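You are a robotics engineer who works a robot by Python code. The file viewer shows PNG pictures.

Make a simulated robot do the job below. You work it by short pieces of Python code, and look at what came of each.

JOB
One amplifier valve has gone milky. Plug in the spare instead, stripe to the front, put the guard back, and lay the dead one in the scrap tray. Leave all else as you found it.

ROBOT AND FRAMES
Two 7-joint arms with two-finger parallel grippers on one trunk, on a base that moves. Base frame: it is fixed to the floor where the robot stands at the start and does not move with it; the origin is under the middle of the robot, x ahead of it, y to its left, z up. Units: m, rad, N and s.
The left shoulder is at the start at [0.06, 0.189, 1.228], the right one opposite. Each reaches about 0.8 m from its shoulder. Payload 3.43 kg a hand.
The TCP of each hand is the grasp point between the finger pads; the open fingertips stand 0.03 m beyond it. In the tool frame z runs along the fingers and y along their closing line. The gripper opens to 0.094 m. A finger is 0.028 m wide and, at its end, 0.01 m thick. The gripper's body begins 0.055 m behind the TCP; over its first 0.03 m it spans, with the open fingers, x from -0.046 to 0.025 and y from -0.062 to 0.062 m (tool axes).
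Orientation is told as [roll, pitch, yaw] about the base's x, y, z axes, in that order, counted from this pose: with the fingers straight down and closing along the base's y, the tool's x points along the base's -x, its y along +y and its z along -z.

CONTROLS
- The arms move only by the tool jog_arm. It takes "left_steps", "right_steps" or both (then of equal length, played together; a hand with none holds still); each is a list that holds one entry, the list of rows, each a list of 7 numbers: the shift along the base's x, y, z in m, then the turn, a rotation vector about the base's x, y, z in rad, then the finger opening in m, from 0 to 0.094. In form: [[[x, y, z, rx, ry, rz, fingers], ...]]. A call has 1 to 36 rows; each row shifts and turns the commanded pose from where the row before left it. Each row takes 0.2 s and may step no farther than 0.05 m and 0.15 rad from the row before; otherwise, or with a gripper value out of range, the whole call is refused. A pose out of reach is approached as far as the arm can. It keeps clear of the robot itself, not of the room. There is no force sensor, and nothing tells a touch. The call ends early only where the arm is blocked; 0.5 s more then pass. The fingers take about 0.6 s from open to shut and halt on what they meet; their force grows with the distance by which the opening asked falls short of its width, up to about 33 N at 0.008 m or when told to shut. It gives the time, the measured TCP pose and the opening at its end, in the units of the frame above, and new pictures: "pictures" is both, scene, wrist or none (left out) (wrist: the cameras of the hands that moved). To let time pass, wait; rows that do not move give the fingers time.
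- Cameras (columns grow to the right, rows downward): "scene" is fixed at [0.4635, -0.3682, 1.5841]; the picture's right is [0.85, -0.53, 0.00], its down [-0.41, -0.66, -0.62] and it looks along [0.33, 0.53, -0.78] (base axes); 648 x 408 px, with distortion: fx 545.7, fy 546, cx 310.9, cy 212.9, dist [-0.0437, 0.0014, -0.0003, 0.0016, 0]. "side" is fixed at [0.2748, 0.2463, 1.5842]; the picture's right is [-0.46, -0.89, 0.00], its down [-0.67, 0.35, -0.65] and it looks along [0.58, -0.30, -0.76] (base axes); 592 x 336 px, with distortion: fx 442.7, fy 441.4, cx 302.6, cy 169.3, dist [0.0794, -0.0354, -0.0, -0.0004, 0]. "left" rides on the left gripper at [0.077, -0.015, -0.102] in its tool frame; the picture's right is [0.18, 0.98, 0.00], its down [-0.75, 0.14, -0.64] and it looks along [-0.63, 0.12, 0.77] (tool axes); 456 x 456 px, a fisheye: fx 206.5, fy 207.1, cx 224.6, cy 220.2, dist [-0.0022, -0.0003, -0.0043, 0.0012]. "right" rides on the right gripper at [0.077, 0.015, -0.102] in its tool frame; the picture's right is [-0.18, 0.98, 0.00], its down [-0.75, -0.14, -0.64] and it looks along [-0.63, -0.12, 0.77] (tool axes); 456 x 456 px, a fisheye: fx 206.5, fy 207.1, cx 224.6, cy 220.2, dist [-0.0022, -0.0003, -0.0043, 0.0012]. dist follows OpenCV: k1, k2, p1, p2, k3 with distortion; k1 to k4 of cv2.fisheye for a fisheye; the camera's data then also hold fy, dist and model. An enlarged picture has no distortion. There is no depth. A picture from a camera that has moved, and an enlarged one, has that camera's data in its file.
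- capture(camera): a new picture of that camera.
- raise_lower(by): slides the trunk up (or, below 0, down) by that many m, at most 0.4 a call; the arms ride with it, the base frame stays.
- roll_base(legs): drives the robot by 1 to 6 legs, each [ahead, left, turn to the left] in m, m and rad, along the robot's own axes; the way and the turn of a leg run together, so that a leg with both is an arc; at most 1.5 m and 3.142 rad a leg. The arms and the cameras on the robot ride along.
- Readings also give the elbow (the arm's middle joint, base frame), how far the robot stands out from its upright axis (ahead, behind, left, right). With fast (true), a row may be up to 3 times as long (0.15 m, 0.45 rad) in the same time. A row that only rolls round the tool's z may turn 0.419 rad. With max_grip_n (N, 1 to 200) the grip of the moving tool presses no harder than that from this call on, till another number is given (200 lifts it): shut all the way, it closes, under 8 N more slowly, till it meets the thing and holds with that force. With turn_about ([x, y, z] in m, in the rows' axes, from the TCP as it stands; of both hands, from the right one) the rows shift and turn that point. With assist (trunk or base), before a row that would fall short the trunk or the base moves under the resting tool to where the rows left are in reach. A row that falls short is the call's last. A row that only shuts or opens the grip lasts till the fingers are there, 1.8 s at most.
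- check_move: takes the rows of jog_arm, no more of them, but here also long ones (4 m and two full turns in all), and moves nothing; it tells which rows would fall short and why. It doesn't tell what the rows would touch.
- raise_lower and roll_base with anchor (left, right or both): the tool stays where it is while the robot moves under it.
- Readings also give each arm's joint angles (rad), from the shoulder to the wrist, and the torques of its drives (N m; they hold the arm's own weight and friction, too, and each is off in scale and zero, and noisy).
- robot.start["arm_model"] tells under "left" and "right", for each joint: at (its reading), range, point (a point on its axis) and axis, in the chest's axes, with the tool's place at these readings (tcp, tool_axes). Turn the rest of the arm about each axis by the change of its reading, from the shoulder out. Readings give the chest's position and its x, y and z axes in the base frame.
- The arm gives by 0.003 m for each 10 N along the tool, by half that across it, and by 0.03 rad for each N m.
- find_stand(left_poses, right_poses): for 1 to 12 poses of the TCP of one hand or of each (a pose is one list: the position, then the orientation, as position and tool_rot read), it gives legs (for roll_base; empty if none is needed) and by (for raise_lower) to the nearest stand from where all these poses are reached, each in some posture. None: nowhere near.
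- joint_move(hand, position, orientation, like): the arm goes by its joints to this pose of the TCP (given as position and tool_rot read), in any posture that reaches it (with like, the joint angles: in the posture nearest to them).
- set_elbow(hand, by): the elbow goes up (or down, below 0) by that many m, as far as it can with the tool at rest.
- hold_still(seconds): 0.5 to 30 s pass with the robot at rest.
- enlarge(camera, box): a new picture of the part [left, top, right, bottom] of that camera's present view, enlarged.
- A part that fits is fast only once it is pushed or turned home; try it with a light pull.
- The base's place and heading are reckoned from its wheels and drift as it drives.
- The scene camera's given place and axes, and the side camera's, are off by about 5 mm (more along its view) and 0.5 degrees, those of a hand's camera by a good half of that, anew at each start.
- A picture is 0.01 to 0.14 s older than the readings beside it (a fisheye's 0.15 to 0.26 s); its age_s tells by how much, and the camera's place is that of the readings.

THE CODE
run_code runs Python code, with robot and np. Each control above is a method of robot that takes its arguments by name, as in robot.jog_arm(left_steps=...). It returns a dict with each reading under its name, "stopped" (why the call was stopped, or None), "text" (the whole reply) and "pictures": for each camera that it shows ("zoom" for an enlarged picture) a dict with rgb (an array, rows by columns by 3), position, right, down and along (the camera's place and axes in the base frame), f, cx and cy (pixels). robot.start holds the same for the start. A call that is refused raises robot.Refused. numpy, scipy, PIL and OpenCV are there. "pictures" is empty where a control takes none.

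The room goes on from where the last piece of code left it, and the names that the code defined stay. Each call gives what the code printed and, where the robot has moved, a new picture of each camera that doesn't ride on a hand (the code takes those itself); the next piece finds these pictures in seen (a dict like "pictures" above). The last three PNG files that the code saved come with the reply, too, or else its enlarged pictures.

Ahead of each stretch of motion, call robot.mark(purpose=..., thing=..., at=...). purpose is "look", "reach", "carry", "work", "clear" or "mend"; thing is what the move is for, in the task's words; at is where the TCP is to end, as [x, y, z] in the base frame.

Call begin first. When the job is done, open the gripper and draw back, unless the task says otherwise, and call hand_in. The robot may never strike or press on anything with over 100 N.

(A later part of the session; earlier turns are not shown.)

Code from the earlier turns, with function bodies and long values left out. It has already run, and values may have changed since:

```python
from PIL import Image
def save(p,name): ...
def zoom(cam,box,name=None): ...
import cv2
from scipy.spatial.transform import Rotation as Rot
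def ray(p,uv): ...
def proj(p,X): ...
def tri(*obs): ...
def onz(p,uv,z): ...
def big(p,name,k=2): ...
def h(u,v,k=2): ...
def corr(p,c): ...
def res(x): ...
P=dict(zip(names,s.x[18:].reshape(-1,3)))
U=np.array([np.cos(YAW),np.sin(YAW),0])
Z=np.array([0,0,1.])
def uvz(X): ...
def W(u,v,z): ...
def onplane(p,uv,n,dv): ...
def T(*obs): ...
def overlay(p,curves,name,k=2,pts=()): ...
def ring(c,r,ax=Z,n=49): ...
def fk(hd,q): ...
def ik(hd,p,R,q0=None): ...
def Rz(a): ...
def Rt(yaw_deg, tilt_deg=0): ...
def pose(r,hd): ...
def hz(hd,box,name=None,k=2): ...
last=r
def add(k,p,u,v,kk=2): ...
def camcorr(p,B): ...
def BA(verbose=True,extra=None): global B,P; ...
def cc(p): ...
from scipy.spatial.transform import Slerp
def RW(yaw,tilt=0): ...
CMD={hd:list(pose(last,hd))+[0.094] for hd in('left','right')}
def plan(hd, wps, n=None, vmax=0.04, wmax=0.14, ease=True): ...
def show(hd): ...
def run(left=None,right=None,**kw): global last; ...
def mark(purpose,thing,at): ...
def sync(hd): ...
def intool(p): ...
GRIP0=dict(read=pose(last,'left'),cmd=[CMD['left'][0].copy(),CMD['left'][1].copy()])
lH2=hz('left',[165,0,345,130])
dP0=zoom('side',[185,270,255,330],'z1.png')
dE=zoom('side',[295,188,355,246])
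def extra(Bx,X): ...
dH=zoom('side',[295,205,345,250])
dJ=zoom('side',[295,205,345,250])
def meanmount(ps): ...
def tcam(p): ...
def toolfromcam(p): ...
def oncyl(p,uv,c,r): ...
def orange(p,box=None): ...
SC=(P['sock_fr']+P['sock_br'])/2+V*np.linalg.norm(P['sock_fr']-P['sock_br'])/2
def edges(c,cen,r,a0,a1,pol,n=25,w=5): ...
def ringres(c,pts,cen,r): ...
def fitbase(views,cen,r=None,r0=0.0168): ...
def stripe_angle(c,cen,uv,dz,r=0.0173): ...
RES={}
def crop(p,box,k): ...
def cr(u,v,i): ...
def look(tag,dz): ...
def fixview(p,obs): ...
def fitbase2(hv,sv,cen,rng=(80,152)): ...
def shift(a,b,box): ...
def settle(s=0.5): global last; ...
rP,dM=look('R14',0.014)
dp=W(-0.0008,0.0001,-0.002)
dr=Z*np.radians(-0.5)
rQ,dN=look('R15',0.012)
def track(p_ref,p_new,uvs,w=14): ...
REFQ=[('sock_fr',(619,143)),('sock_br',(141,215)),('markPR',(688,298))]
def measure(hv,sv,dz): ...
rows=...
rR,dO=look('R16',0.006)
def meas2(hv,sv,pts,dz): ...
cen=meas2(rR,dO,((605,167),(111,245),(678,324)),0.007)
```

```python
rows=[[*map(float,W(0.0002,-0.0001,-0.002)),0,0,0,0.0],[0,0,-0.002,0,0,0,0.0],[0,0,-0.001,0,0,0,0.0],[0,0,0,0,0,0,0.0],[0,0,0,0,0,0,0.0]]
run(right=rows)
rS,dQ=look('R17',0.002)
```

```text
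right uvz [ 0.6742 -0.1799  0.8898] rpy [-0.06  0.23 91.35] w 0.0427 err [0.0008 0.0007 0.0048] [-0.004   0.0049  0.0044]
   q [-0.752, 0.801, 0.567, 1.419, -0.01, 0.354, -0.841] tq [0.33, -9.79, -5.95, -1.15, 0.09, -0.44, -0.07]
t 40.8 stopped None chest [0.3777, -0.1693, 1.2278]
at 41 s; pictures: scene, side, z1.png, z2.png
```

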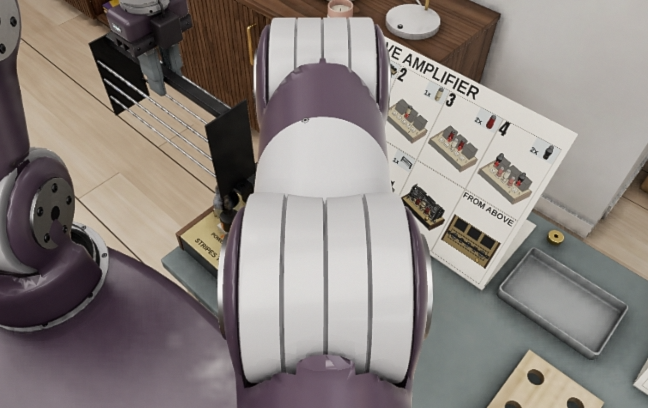

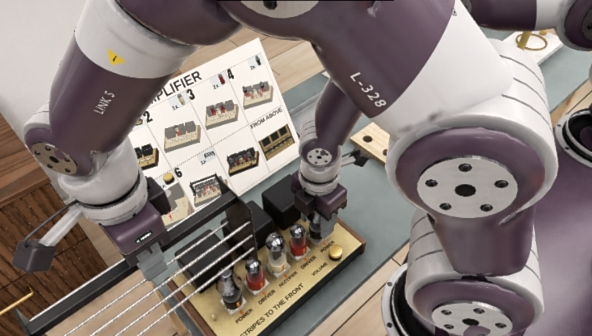

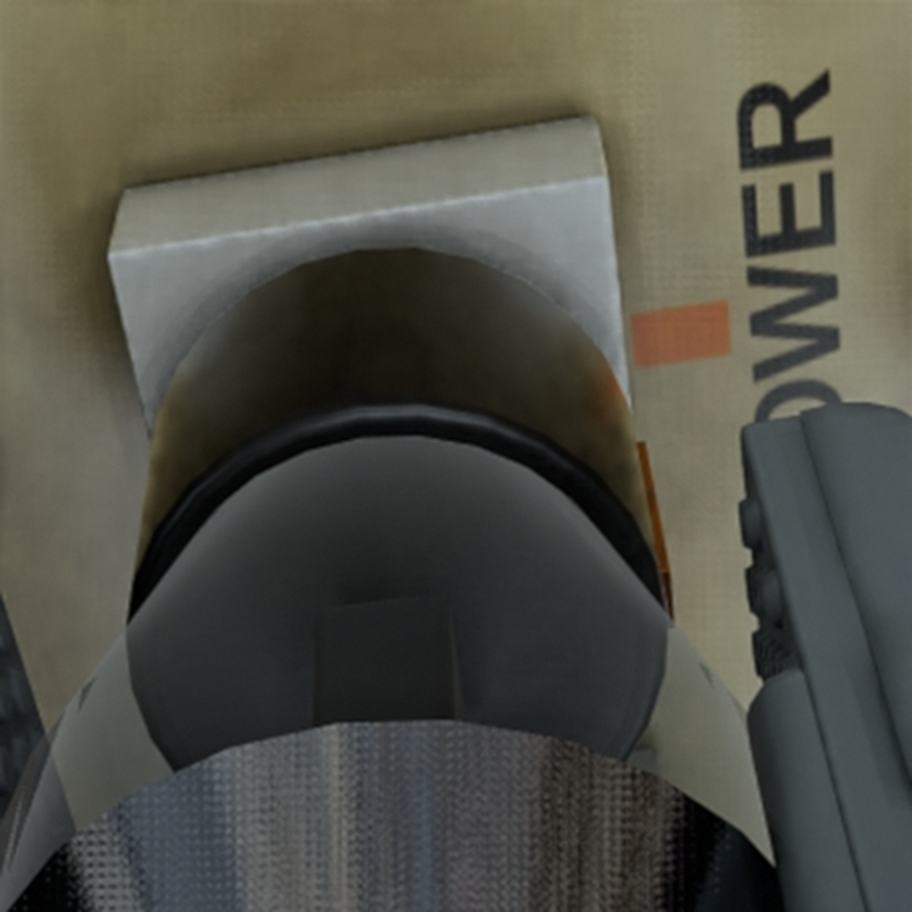

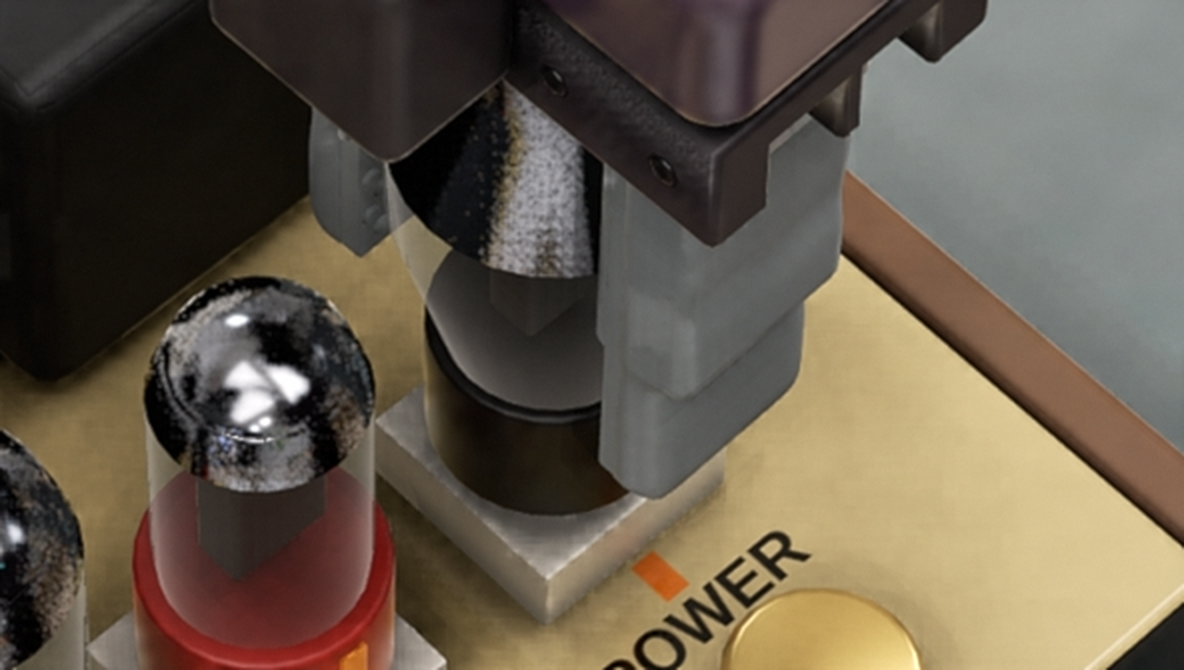

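```python
cen=meas2(rS,dQ,((608,177),(108,257),(680,333)),0.006)
overlay(cc(dQ),[ring(cen,0.0169),ring(RES['dead seated'],0.0169)],'z1.png');big(dH,'z2.png')
```

```text
view [-0.0008  0.0006 -0.0014  0.0011  0.002   0.    ] [-0.93 -0.29  0.49 -0.27  0.53  0.61]
offset [-0.0003  0.0004  0.0038] in tool [0.0013 0.0001 0.0562] [-0.0019 -0.005  -0.9999] 0.04003900803967175
at 41 s; pictures: z1.png, z2.png
```

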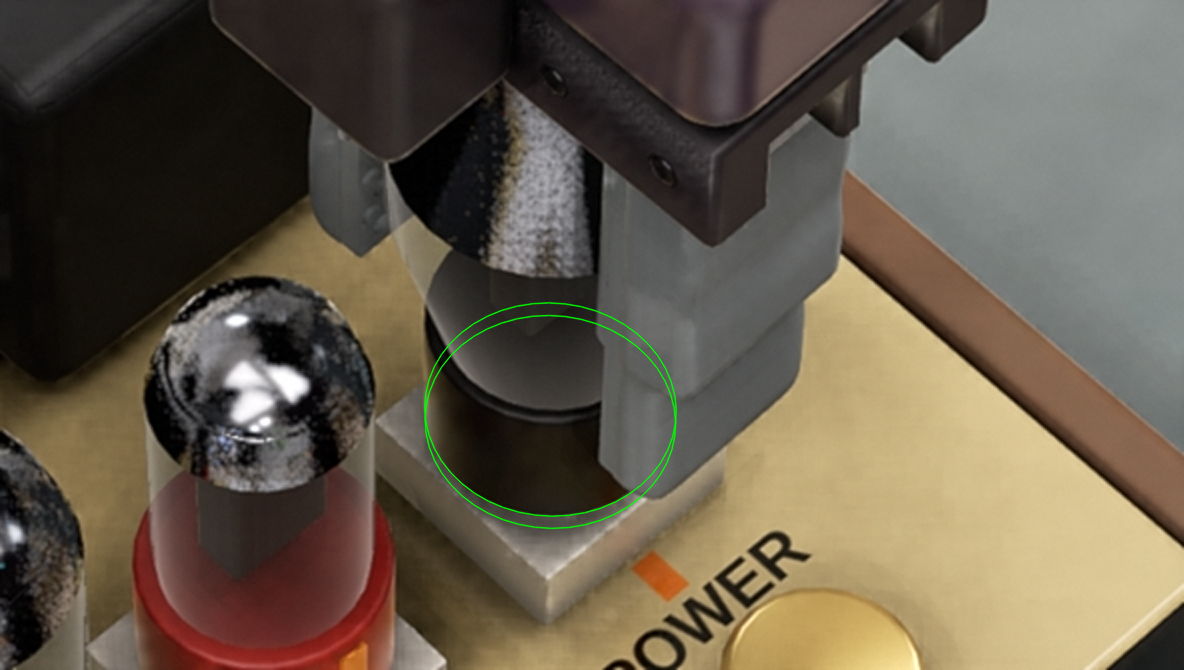

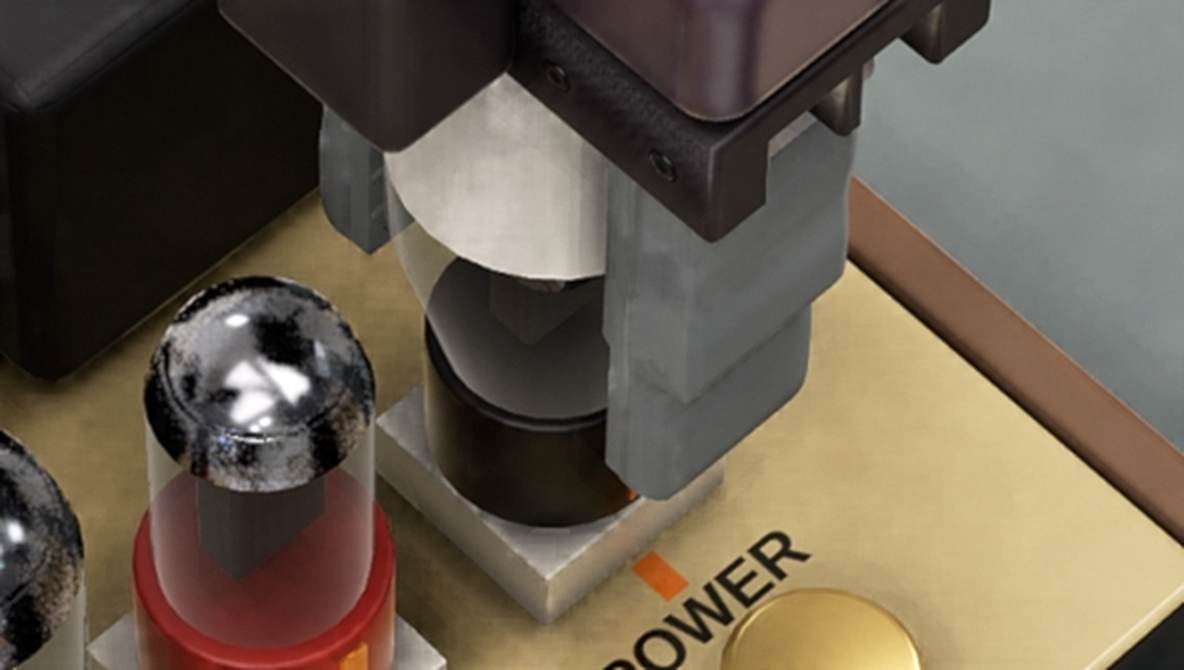

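```python
rows=[[*map(float,W(0.0001,-0.0007,-0.002)),0,0,0,0.0],[*map(float,W(0.0001,-0.0005,-0.002)),0,0,0,0.0],[0,0,-0.0015,0,0,0,0.0],[0,0,0,0,0,0,0.0],[0,0,0,0,0,0,0.0]]
run(right=rows)
rT,dR=look('R18',0.0)
```

```text
right uvz [ 0.6742 -0.1801  0.8842] rpy [ 0.06 -0.11 91.47] w 0.0427 err [0.0006 0.0017 0.0047] [0.0019 0.007  0.0064]
   q [-0.749, 0.813, 0.567, 1.412, 0.005, 0.347, -0.862] tq [0.89, -9.14, -5.09, -0.95, -0.16, -0.58, -0.03]
t 41.9 stopped None chest [0.3773, -0.1694, 1.2278]
at 42 s; pictures: scene, side, z1.png, z2.png
```

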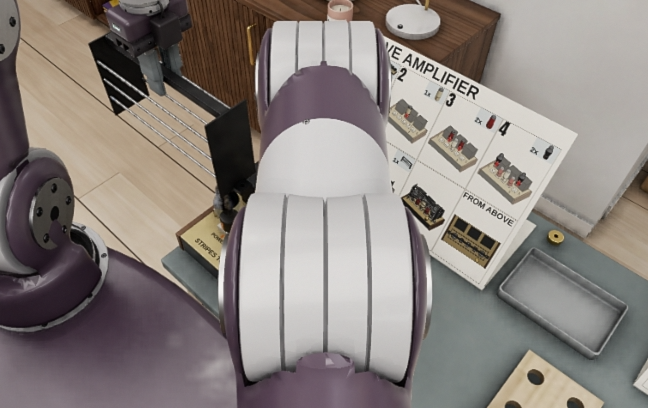

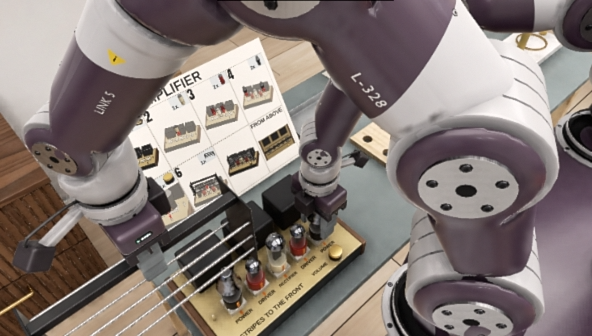

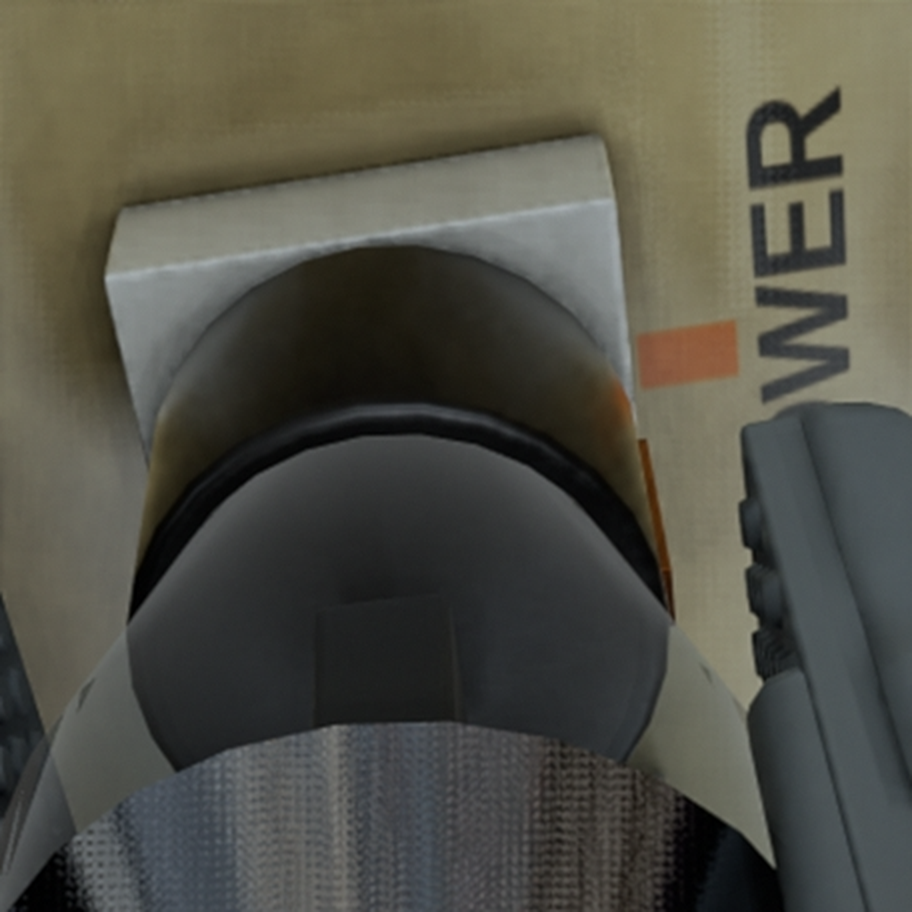

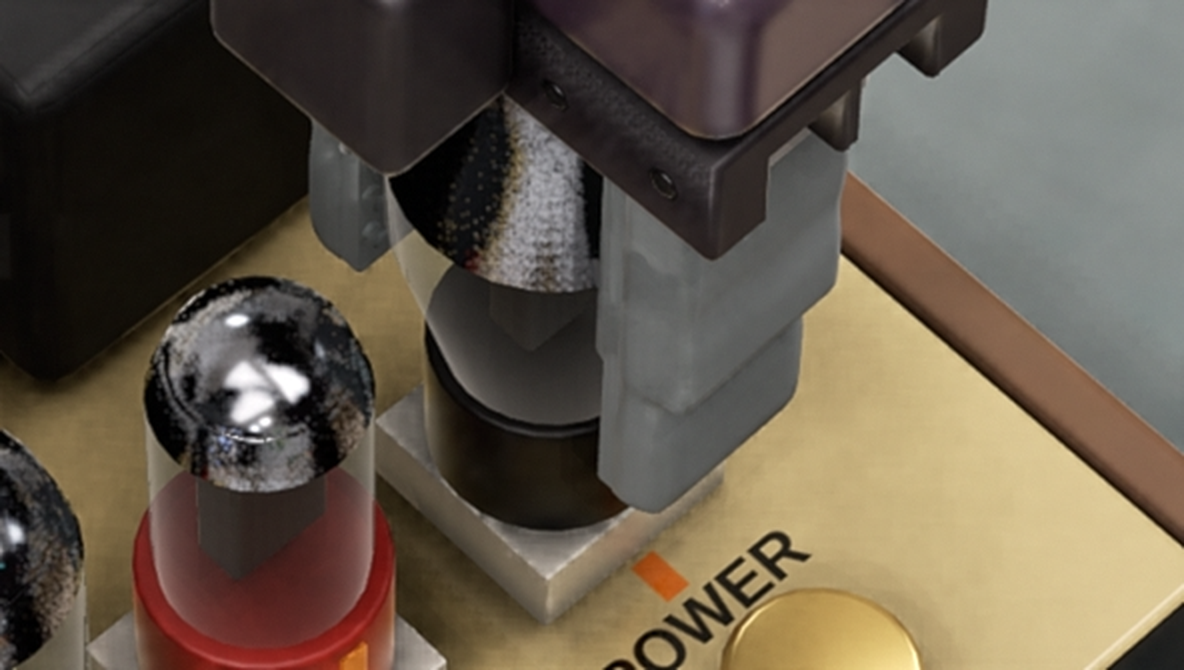

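```python
cen=meas2(rT,dR,((614,199),(104,278),(688,354)),0.0017)
print(stripe_angle(cc(rT),cen,h(648,439),0.0015))
```

```text
view [-0.0007  0.0003 -0.0027  0.0006  0.0003  0.001 ] [-0.55 -0.7   0.63  0.2  -0.05  0.51]
offset [-0.0002  0.0002 -0.0002] in tool [0.0016 0.0001 0.0561] [-0.0027 -0.0006 -1.    ] 0.03426960717757728
(np.float64(184.87734775988278), np.float64(0.017509111655434593))
at 42 s; pictures: none, as the robot has not moved
```

```python
run(right=[[0,0,-0.0015,0,0,0,0.0],[0,0,0,0,0,0,0.0],[0,0,0,0,0,0,0.0]])
dS=zoom('side',[295,205,345,250]);dS['cam']='side'
print('after press',shift(dR,dS,(225,235,295,272)))
run(right=[[*map(float,W(0,0.0003,0.004)),0,0,0,0.0],[*map(float,W(0,0.0002,0.0042)),0,0,0,0.0],[0,0,0,0,0,0,0.0],[0,0,0,0,0,0,0.0]])
rU,dT=look('R19',0.0)
print('after pull',shift(dR,dT,(225,235,295,272)))
```

```text
right uvz [ 0.6743 -0.1805  0.8841] rpy [-0.   -0.34 91.47] w 0.0427 err [0.0007 0.0013 0.0061] [0.0059 0.0061 0.0064]
   q [-0.747, 0.812, 0.571, 1.414, 0.014, 0.34, -0.871] tq [0.87, -7.71, -4.84, -1.47, -0.14, -0.74, 0.0]
t 42.7 stopped None chest [0.3768, -0.171, 1.227]
after press [-0.0561 -0.2329]
right uvz [ 0.6742 -0.1806  0.8841] rpy [-0.06 -0.34 91.35] w 0.0427 err [ 0.0006  0.0007 -0.0021] [0.006  0.0051 0.0044]
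   q [-0.749, 0.805, 0.574, 1.421, 0.007, 0.335, -0.86] tq [0.35, -14.2, -8.17, -1.59, -0.14, 0.15, 0.04]
t 43.5 stopped None chest [0.3784, -0.1711, 1.2278]
after pull [-0.0201 -0.2628]
at 44 s; pictures: scene, side, z1.png, z2.png
```

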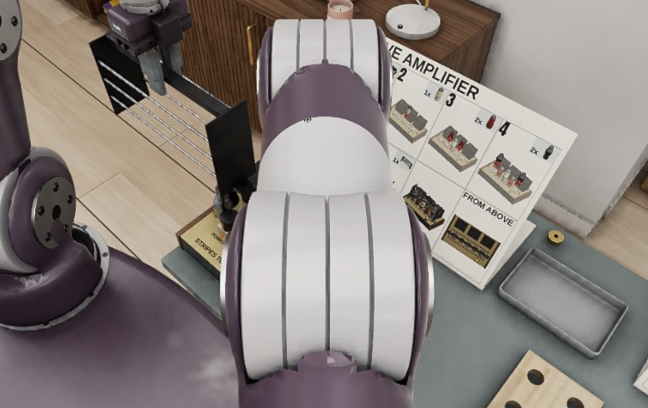

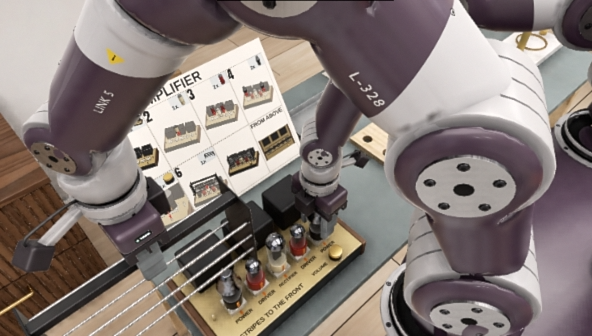

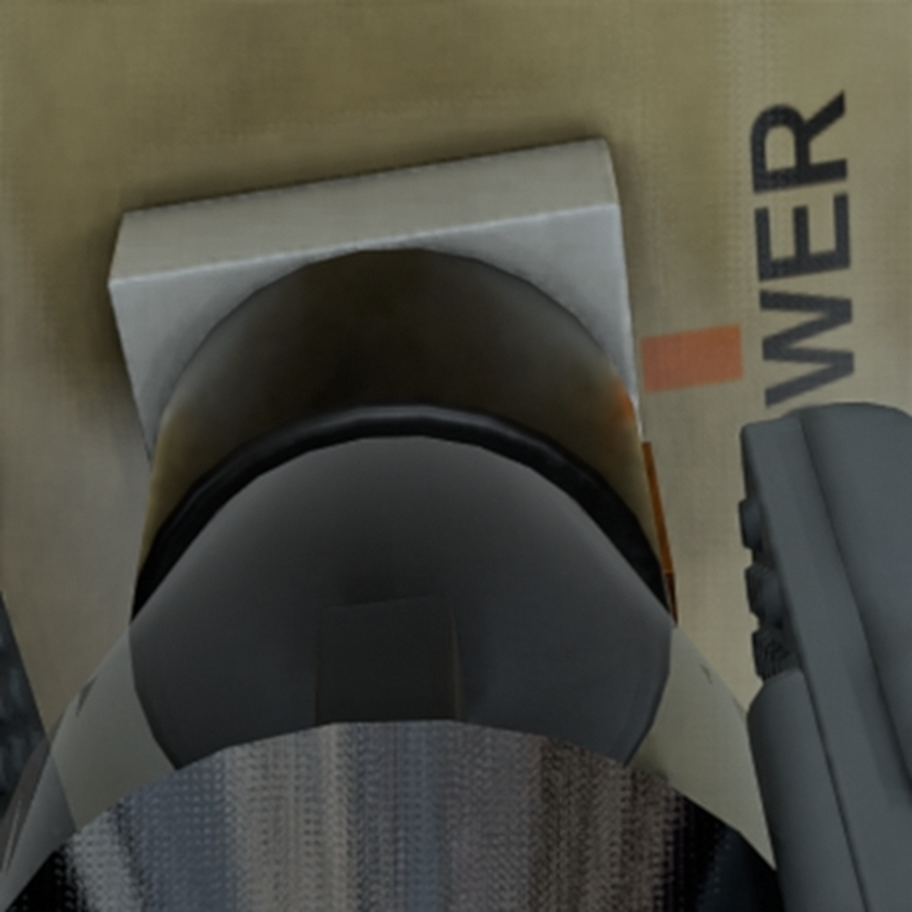

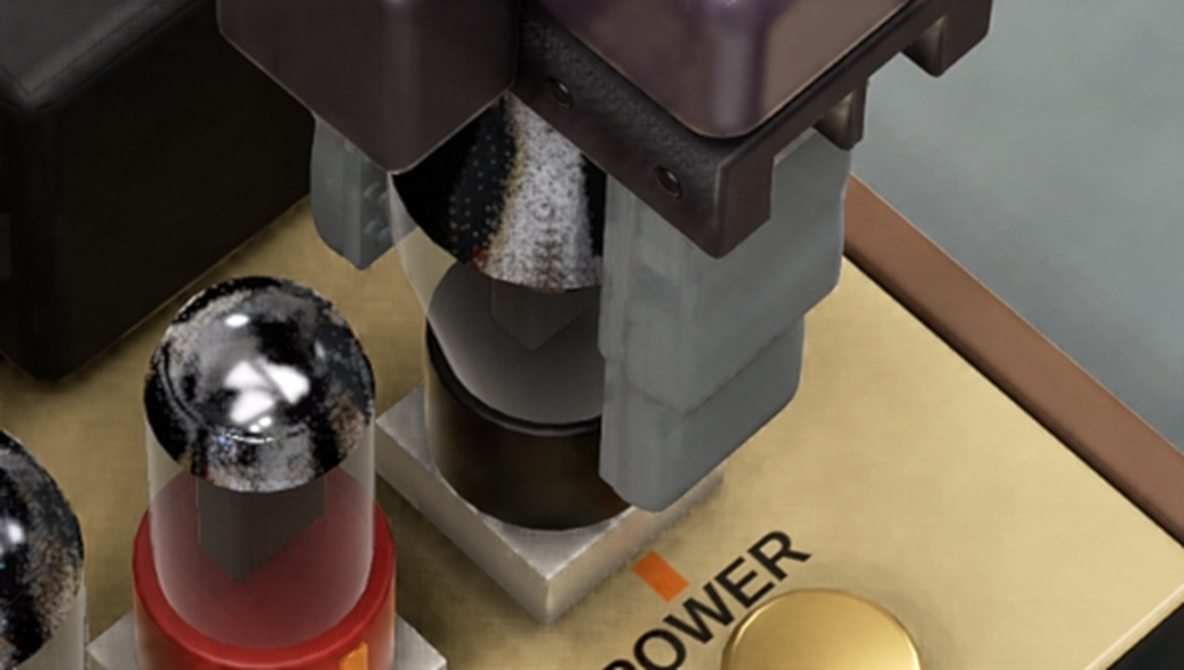

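```python
for k in('tray_c1','tray_c2','tray_c3','card_c','card2_c','cheek_bot','rack_h3'):print(k,uvz(P[k]))
xb,yb,ab=last['robot x, y, heading'];print(xb,yb,ab)
def tobody(p,R,dz=0):
    Rb=Rz(ab);return Rb.T@(p-np.array([xb,yb,dz])),Rb.T@R
DV=W(0.683,-0.499,0.7743+0.059)
def follow(keys,q,n=10):
    out=[];worst=0
    for (p0,Ra,z0),(p1,Rb_,z1) in zip(keys[:-1],keys[1:]):
        sl=Slerp([0,1],Rot.from_matrix([Ra,Rb_]));tr=0;mx=0
        for s in np.linspace(0,1,n+1)[1:]:
            q2,e=ik('right',*tobody(p0+(p1-p0)*s,sl(s).as_matrix(),z0+(z1-z0)*s),q);tr+=np.abs(q2-q).sum();mx=max(mx,np.abs(q2-q).max());worst=max(worst,e);q=q2
        print('   ',np.round(q,2),'travel',round(tr,1),'maxstep',round(mx,2),'err',round(worst,4));worst=0
q0=np.array(last['right_joint angles'])
for nm,y1,t1,y2,t2 in(('A',60,55,115,-29),('A2',45,58,115,-26),('B',-50,55,-115,-29),('C',120,-55,65,29),('C2',100,-50,65,34)):
    print(nm);R1=RW(y1,t1);R2=RW(y2,t2);g=DV-R1[:,2]*0.017
    keys=[(W(0.675,-0.181,0.975),RW(91),0),(g-R1[:,2]*0.07+Z*0.08,R1,0),(g-R1[:,2]*0.07,R1,-0.08),(g,R1,-0.08),(g+Z*0.05,R1,-0.08),(W(0.96,-0.465,0.86),R2,-0.08),(W(0.96,-0.465,0.80),R2,-0.08)]
    follow(keys,q0)
```

```text
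tray_c1 [ 0.9118 -0.3778  0.7811]
tray_c2 [ 0.9095 -0.5514  0.7824]
tray_c3 [ 1.0238 -0.5526  0.7807]
card_c [ 0.8999 -0.3535  0.762 ]
card2_c [ 0.9136 -0.6182  0.7616]
cheek_bot [ 0.6026 -0.2436  0.7615]
rack_h3 [ 0.6837 -0.499   0.7744]
0.3769 -0.1755 0.255
A
    [ 0.89  0.55  0.85  1.64  1.11  0.94 -2.98] travel 10.7 maxstep 0.45 err 0.0142
    [ 0.89  0.55  0.85  1.64  1.11  0.94 -2.98] travel 0.0 maxstep 0.0 err 0.0142
    [ 0.71  0.47  1.23  1.31  1.28  0.94 -2.98] travel 1.1 maxstep 0.05 err 0.0139
    [ 0.71  0.41  1.01  1.6   1.28  0.94 -2.98] travel 0.6 maxstep 0.03 err 0.0102
    [-0.16  1.26  0.22  0.75 -0.65  0.87 -1.44] travel 7.9 maxstep 0.41 err 0.0
    [-0.16  1.46  0.16  0.61 -0.66  0.86 -1.43] travel 0.4 maxstep 0.02 err 0.0
A2
    [ 0.97  0.17  1.39  1.46  1.3   0.94 -2.98] travel 10.6 maxstep 0.59 err 0.0202
    [ 0.97  0.17  1.39  1.46  1.3   0.94 -2.98] travel 0.0 maxstep 0.0 err 0.0202
    [ 0.74  0.2   1.64  1.17  1.52  0.94 -2.98] travel 1.0 maxstep 0.03 err 0.0197
    [ 0.74  0.09  1.45  1.47  1.52  0.94 -2.98] travel 0.6 maxstep 0.03 err 0.0147
    [-0.14  1.23  0.29  0.67 -0.57  0.89 -1.52] travel 8.8 maxstep 0.46 err 0.0
    [-0.14  1.45  0.22  0.54 -0.58  0.88 -1.51] travel 0.5 maxstep 0.03 err 0.0
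B
    [-0.74 -0.07  1.64  1.46 -1.44  0.94  2.98] travel 9.9 maxstep 0.67 err 0.0072
    [-0.74 -0.07  1.64  1.46 -1.44  0.94  2.98] travel 0.0 maxstep 0.0 err 0.0072
    [-0.49  0.17  1.64  1.26 -1.68  0.93  2.98] travel 0.9 maxstep 0.03 err 0.0133
    [-0.49 -0.09  1.64  1.47 -1.7   0.94  2.98] travel 0.5 maxstep 0.03 err 0.0123
    [0.17 1.25 0.27 0.68 0.64 0.91 1.44] travel 9.5 maxstep 0.55 err 0.0
    [0.17 1.47 0.2  0.54 0.64 0.9  1.43] travel 0.5 maxstep 0.03 err 0.0
C
    [-0.74  0.58  0.82  1.87 -1.46  0.94  0.15] travel 4.8 maxstep 0.24 err 0.0
    [-0.74  0.58  0.82  1.87 -1.46  0.94  0.15] travel 0.0 maxstep 0.0 err 0.0
    [-0.49  0.3   1.48  1.3  -1.57  0.94 -0.07] travel 3.5 maxstep 0.16 err 0.004
    [-0.49  0.21  1.27  1.6  -1.57  0.94 -0.07] travel 0.6 maxstep 0.03 err 0.0038
    [ 0.17  1.28  0.19  0.75  0.65  0.89 -1.72] travel 8.7 maxstep 0.48 err 0.0
    [ 0.17  1.49  0.14  0.6   0.65  0.89 -1.73] travel 0.4 maxstep 0.03 err 0.0
C2
    [-0.6   0.57  0.78  1.65 -1.05  0.94 -0.17] travel 3.3 maxstep 0.23 err 0.0
    [-0.6   0.57  0.78  1.65 -1.05  0.94 -0.17] travel 0.0 maxstep 0.0 err 0.0
    [-0.44  0.66  0.87  1.57 -1.28  0.88 -0.05] travel 0.8 maxstep 0.02 err 0.0
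    [-0.44  0.51  0.82  1.7  -1.23  0.91 -0.14] travel 0.5 maxstep 0.02 err 0.0
    [ 0.2   1.3   0.16  0.79  0.77  0.9  -1.84] travel 7.7 maxstep 0.36 err 0.0
    [ 0.2   1.51  0.11  0.64  0.77  0.89 -1.84] travel 0.5 maxstep 0.03 err 0.0
at 44 s; pictures: none, as the robot has not moved
```

```python
mark('clear','spare valve',W(0.675,-0.34,0.985))
run(right=[[0,0,-0.001,0,0,0,0.062]])
u0=uvz(CMD['right'][0])
rows=plan('right',[(W(u0[0],u0[1]-0.003,0.915),None,0.062),(W(u0[0],-0.24,0.965),None,0.066),(W(0.675,-0.34,0.985),RW(92),0.066)],vmax=0.036)
run(right=rows)
dU=zoom('side',[295,188,355,246]);dU['cam']='side';big(dU,'z1.png')
dV=zoom('side',[295,205,345,250]);dV['cam']='side'
print('vs dead',shift(dE,dU,(185,215,325,320)),'amp',shift(dJ,dV,(300,260,420,330)))
pr5=robot.capture(camera='right')['pictures']['right'];big(pr5,'z2.png')
```

```text
right uvz [ 0.6748 -0.1815  0.8835] rpy [-0.   -0.23 91.35] w 0.0627 err [ 0.0012 -0.0002 -0.0017] [0.0039 0.0061 0.0044]
   q [-0.749, 0.803, 0.576, 1.424, 0.007, 0.332, -0.86] tq [0.57, -13.58, -8.69, -2.02, -0.09, 0.11, 0.01]
t 44.2 stopped None chest [0.3782, -0.1712, 1.2279]
right uvz [ 0.6771 -0.3397  0.9866] rpy [ 0.23  0.06 92.5 ] w 0.0654 err [0.0021 0.0003 0.0016] [-0.0012  0.004   0.0087]
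   q [-0.368, 0.332, 0.644, 1.852, 0.007, 0.316, -1.26] tq [0.32, -10.25, -7.78, -1.62, -0.1, 0.02, 0.01]
t 46.2 stopped None chest [0.3783, -0.1716, 1.2279]
vs dead [-0.3405  0.3788] amp [0.0533 0.0341]
at 46 s; pictures: scene, side, z1.png, z2.png
```

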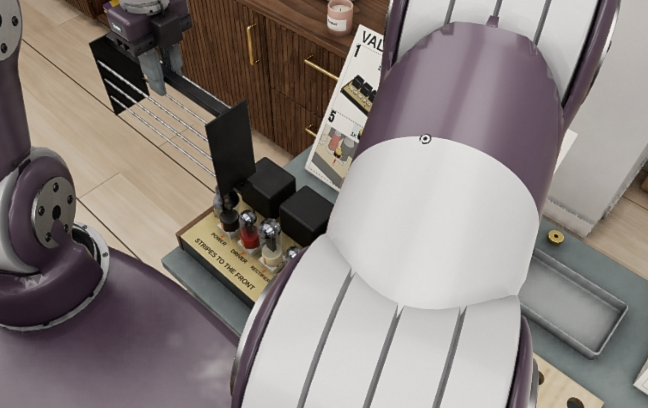

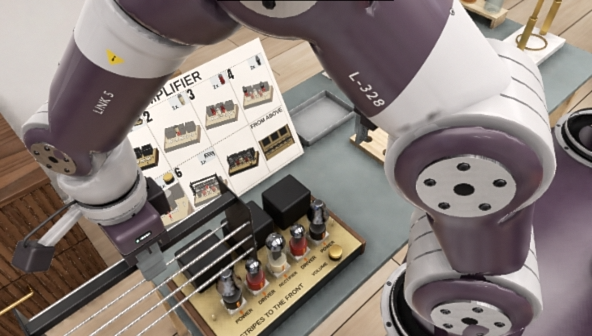

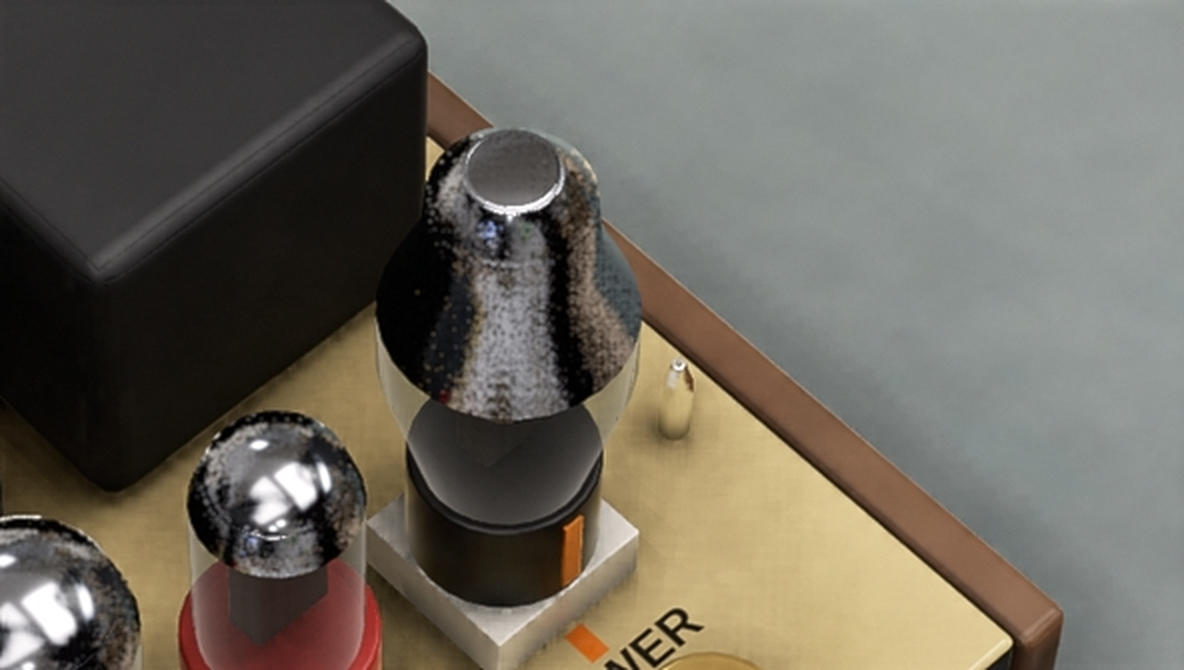

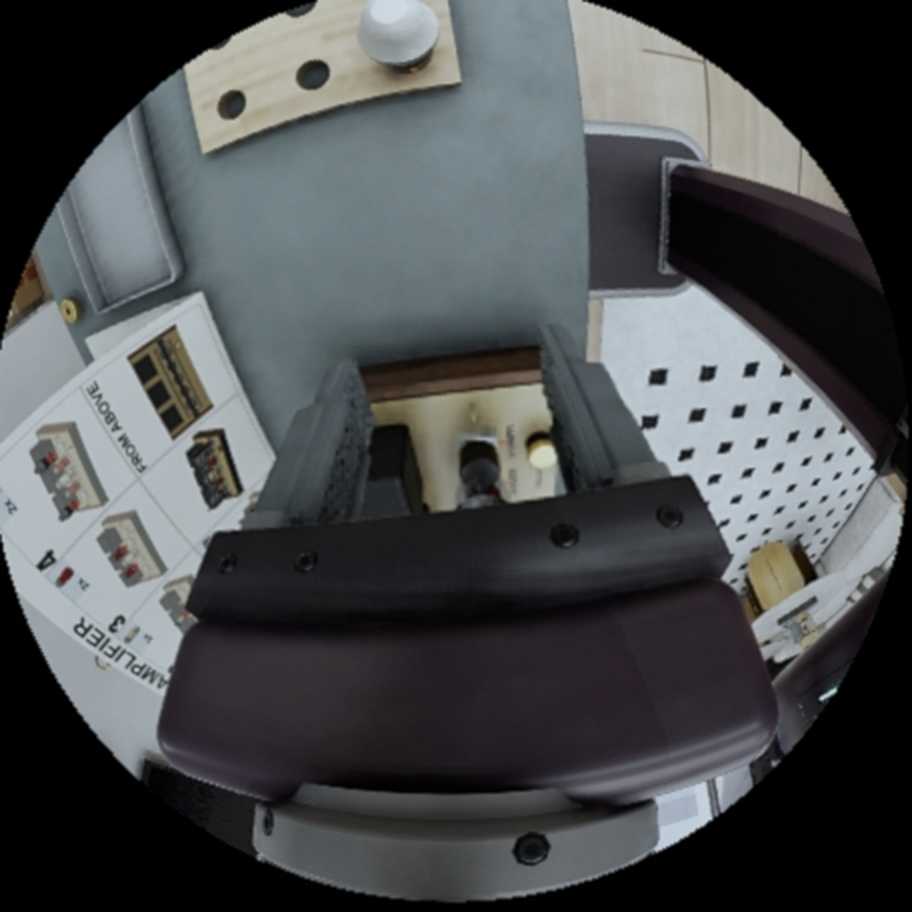

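```python
lJ=hz('left',[165,0,345,130])
a=Image.new('RGB',(912,456));a.paste(Image.fromarray(lH2['rgb']),(0,0));a.paste(Image.fromarray(lJ['rgb']),(456,0));a.resize((1368,684)).save('z1.png')
show('left');print(uvz(CMD['left'][0]),uvz(GRIP0['cmd'][0]))
```

```text
left uvz [0.6761 0.1221 1.1063] rpy [ -0.17   0.   -90.05] w 0.0201 err [ 0.0015  0.0021 -0.0017] [ 0.      0.003  -0.0008]
   q [0.597, 0.274, 0.264, 1.913, -0.003, 0.691, -2.157] tq [-0.26, -12.73, -9.04, -4.33, -0.12, -0.02, 0.06]
[0.6746 0.12   1.108 ] [ 0.6746 -0.0768  0.9595]
at 46 s; pictures: z1.png
```

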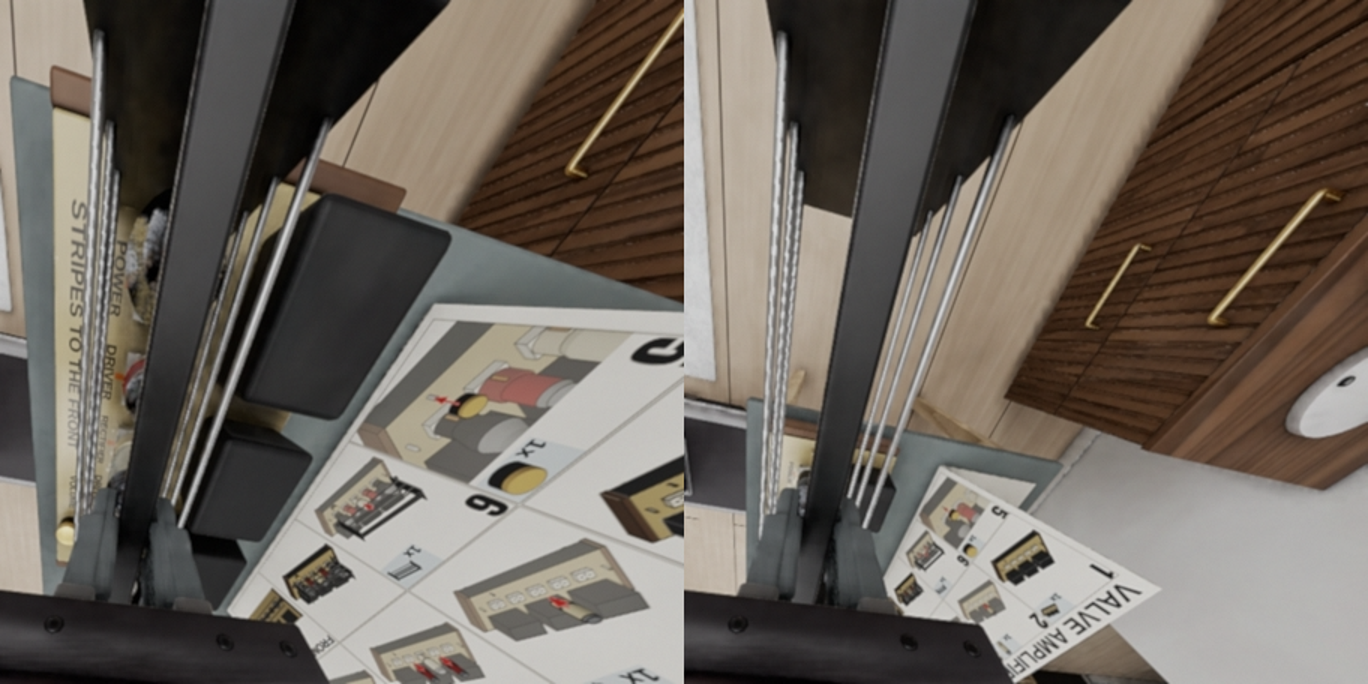

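```python
mark('carry','guard',W(0.6755,-0.0775,0.959))
rows=plan('left',[(W(0.6746,-0.04,1.108),None,None),(W(0.6746,-0.0745,1.102),None,None),(W(0.6746,-0.0775,1.08),None,None),(W(0.6746,-0.0775,1.04),None,None),(W(0.6746,-0.0775,0.987),None,None)],vmax=0.028)
print(uvz(CMD['left'][0])+np.cumsum([uvz(np.array(x[:3])) for x in rows],0))
run(left=rows+[[0,0,0,0,0,0,0.0]]*2)
dP2=zoom('side',[185,270,255,330]);dP2['cam']='side';big(dP2,'z1.png')
rV=hz('right',[205,180,275,240],'z2.png');rV['view']='R20'
lK=hz('left',[155,110,295,270],'z3.png');lK['view']='L6'
```

```text
[[ 0.6746  0.1053  1.108 ]
 [ 0.6746  0.0786  1.108 ]
 [ 0.6746  0.052   1.108 ]
 [ 0.6746  0.0255  1.108 ]
 [ 0.6746 -0.0009  1.108 ]
 [ 0.6746 -0.0273  1.108 ]
 [ 0.6746 -0.056   1.107 ]
 [ 0.6746 -0.0756  1.099 ]
 [ 0.6746 -0.0775  1.0705]
 [ 0.6746 -0.0775  1.044 ]
 [ 0.6746 -0.0775  1.0175]
 [ 0.6746 -0.0775  0.9963]
 [ 0.6746 -0.0775  0.987 ]]
left uvz [ 0.6739 -0.0776  0.9866] rpy [ -0.17   0.   -90.05] w 0.0201 err [-0.0007 -0.0001 -0.0004] [ 0.      0.003  -0.0008]
   q [0.002, 0.358, 0.524, 2.044, -0.005, 0.218, -1.559] tq [-0.59, -11.14, -8.02, -2.15, -0.09, 0.0, 0.06]
t 49.7 stopped None chest [0.3798, -0.1711, 1.2267]
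at 50 s; pictures: scene, side, z1.png, z2.png, z3.png
```

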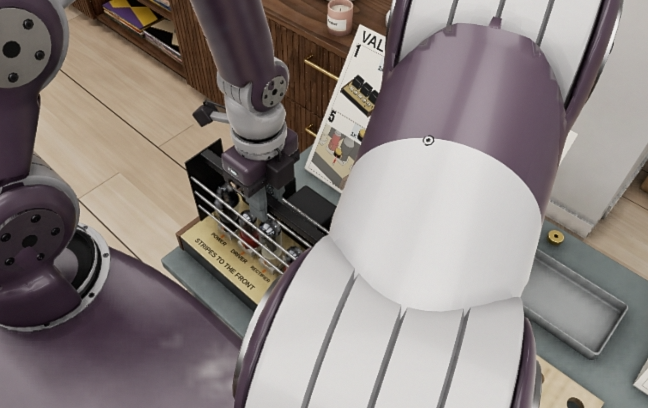

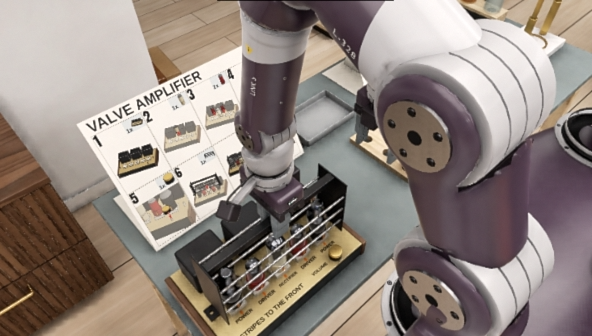

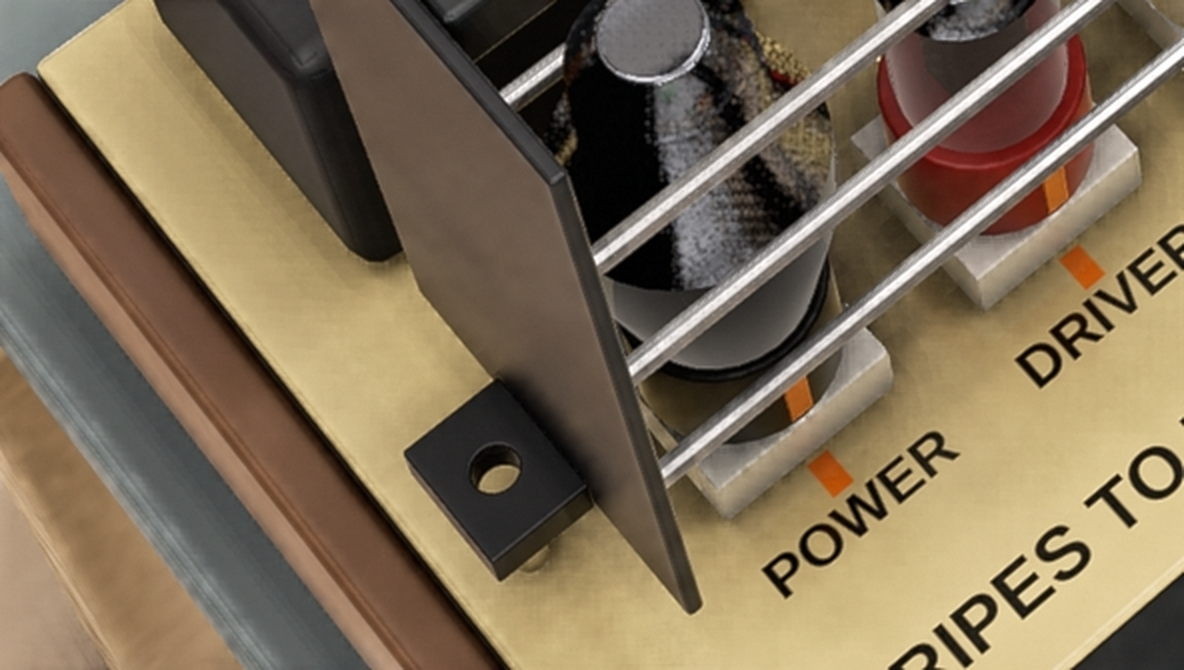

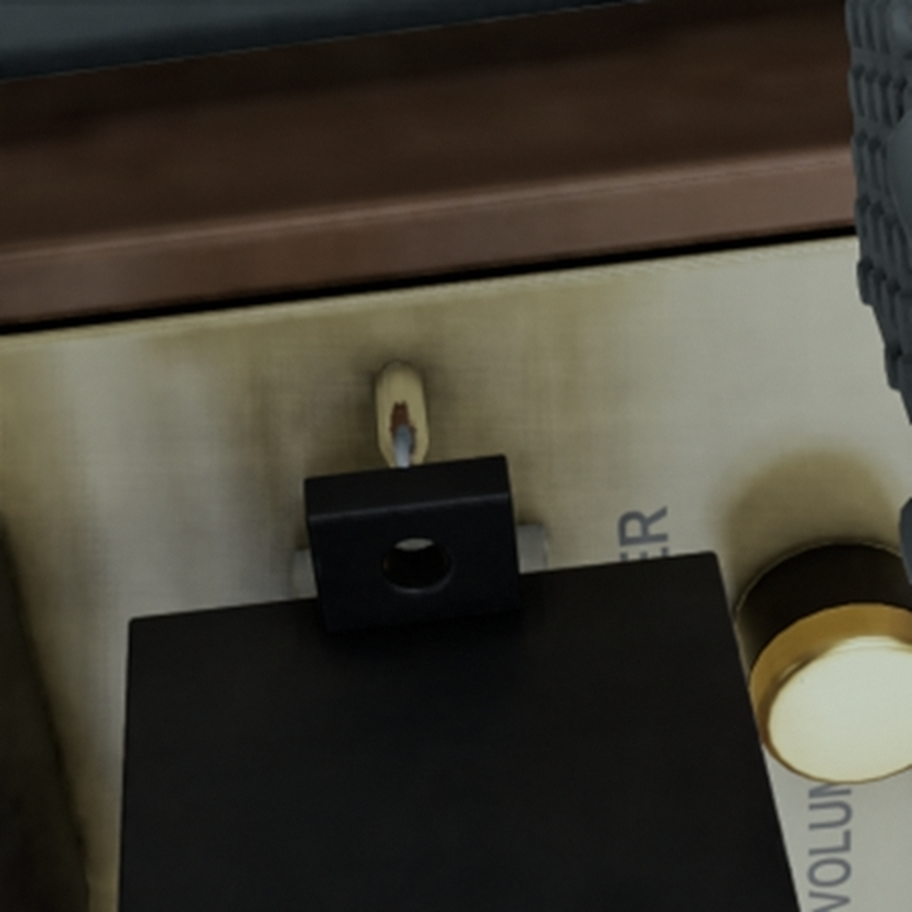

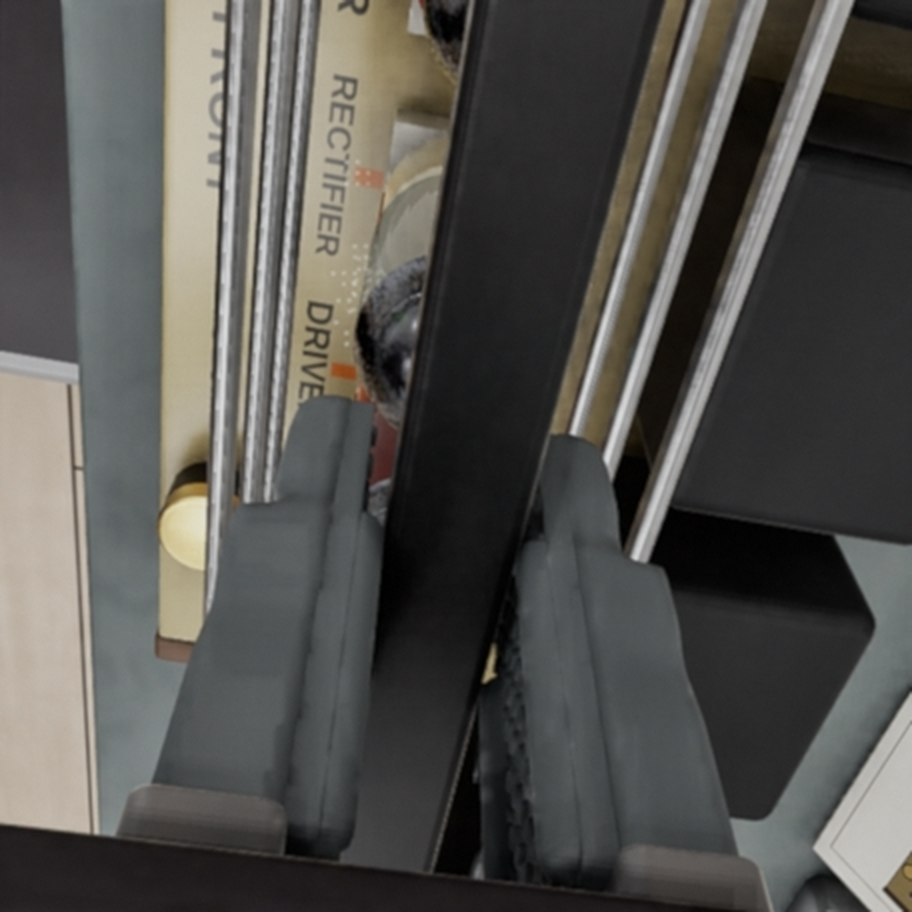

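```python
zd=P['markPR'][2];dP0['cam']='side'
lift=0.9866-0.9589
hole0=onz(cc(dP0),(260,266),zd+0.008);tipL=onz(cc(dP0),(256,251),zd+0.0205)
print('pinL tip',uvz(tipL),'hole seated',uvz(hole0))
for l in(lift,lift+0.001): print('holeL now',uvz(onz(cc(dP2),h(495,467),zd+0.008+l)-tipL))
print('tab corner shift',uvz(onz(cc(dP2),h(404,455),zd+0.008+lift)-onz(cc(dP0),(218,261),zd+0.008)),uvz(onz(cc(dP2),h(696,611),zd+lift)-P['gL_front_bot']))
c=cc(rV);pb=onz(c,h(400,384),zd);hr=onz(c,h(417,565),zd+0.008+lift);print('pinR base',uvz(pb),uvz(P['pinR']),'holeR-pin',uvz(hr-pb))
print('hole dia',np.linalg.norm(onz(c,h(382,567),hr[2])-onz(c,h(453,563),hr[2])),'pin dia',np.linalg.norm(onz(c,h(376,400),zd+0.003)-onz(c,h(425,398),zd+0.003)))
```

```text
pinL tip [0.6748 0.0698 0.8345] hole seated [0.6756 0.0701 0.822 ]
holeL now [-0.0004  0.0007  0.0152]
holeL now [-0.0009  0.0009  0.0162]
tab corner shift [-0.0005  0.0008  0.0277] [-0.0014  0.0008  0.0277]
pinR base [ 0.6731 -0.2247  0.814 ] [ 0.6738 -0.224   0.8342] holeR-pin [-0.0003  0.0006  0.0357]
hole dia 0.008293104571925747 pin dia 0.006187604280893181
at 50 s; pictures: none, as the robot has not moved
```

```python
rows=[[*map(float,W(0.0006,-0.0007,-0.004)),0,0,0,0.0]]+[[0,0,-d,0,0,0,0.0] for d in(0.006,0.006,0.006,0.004,0.0025)]+[[0,0,0,0,0,0,0.0]]*2
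run(left=rows)
dP3=zoom('side',[185,270,255,330]);dP3['cam']='side';big(dP3,'z1.png');big(dP0,'z3.png')
rW=hz('right',[205,180,275,240],'z2.png')
print(shift(dP0,dP3,(205,215,320,330)),shift(dP0,dP3,(260,90,330,200)))
```

```text
left uvz [ 0.6751 -0.0781  0.9595] rpy [ -0.17   0.11 -90.1 ] w 0.0201 err [-0.0001  0.0001  0.001 ] [ 0.002   0.003  -0.0018]
   q [0.0, 0.438, 0.562, 1.997, -0.009, 0.147, -1.555] tq [-0.06, -11.5, -7.79, -1.17, -0.05, 0.23, 0.28]
t 51.4 stopped None chest [0.3798, -0.1713, 1.2267]
[0.2996 0.3043] [0.8659 0.7915]
at 51 s; pictures: scene, side, z1.png, z3.png, z2.png
```

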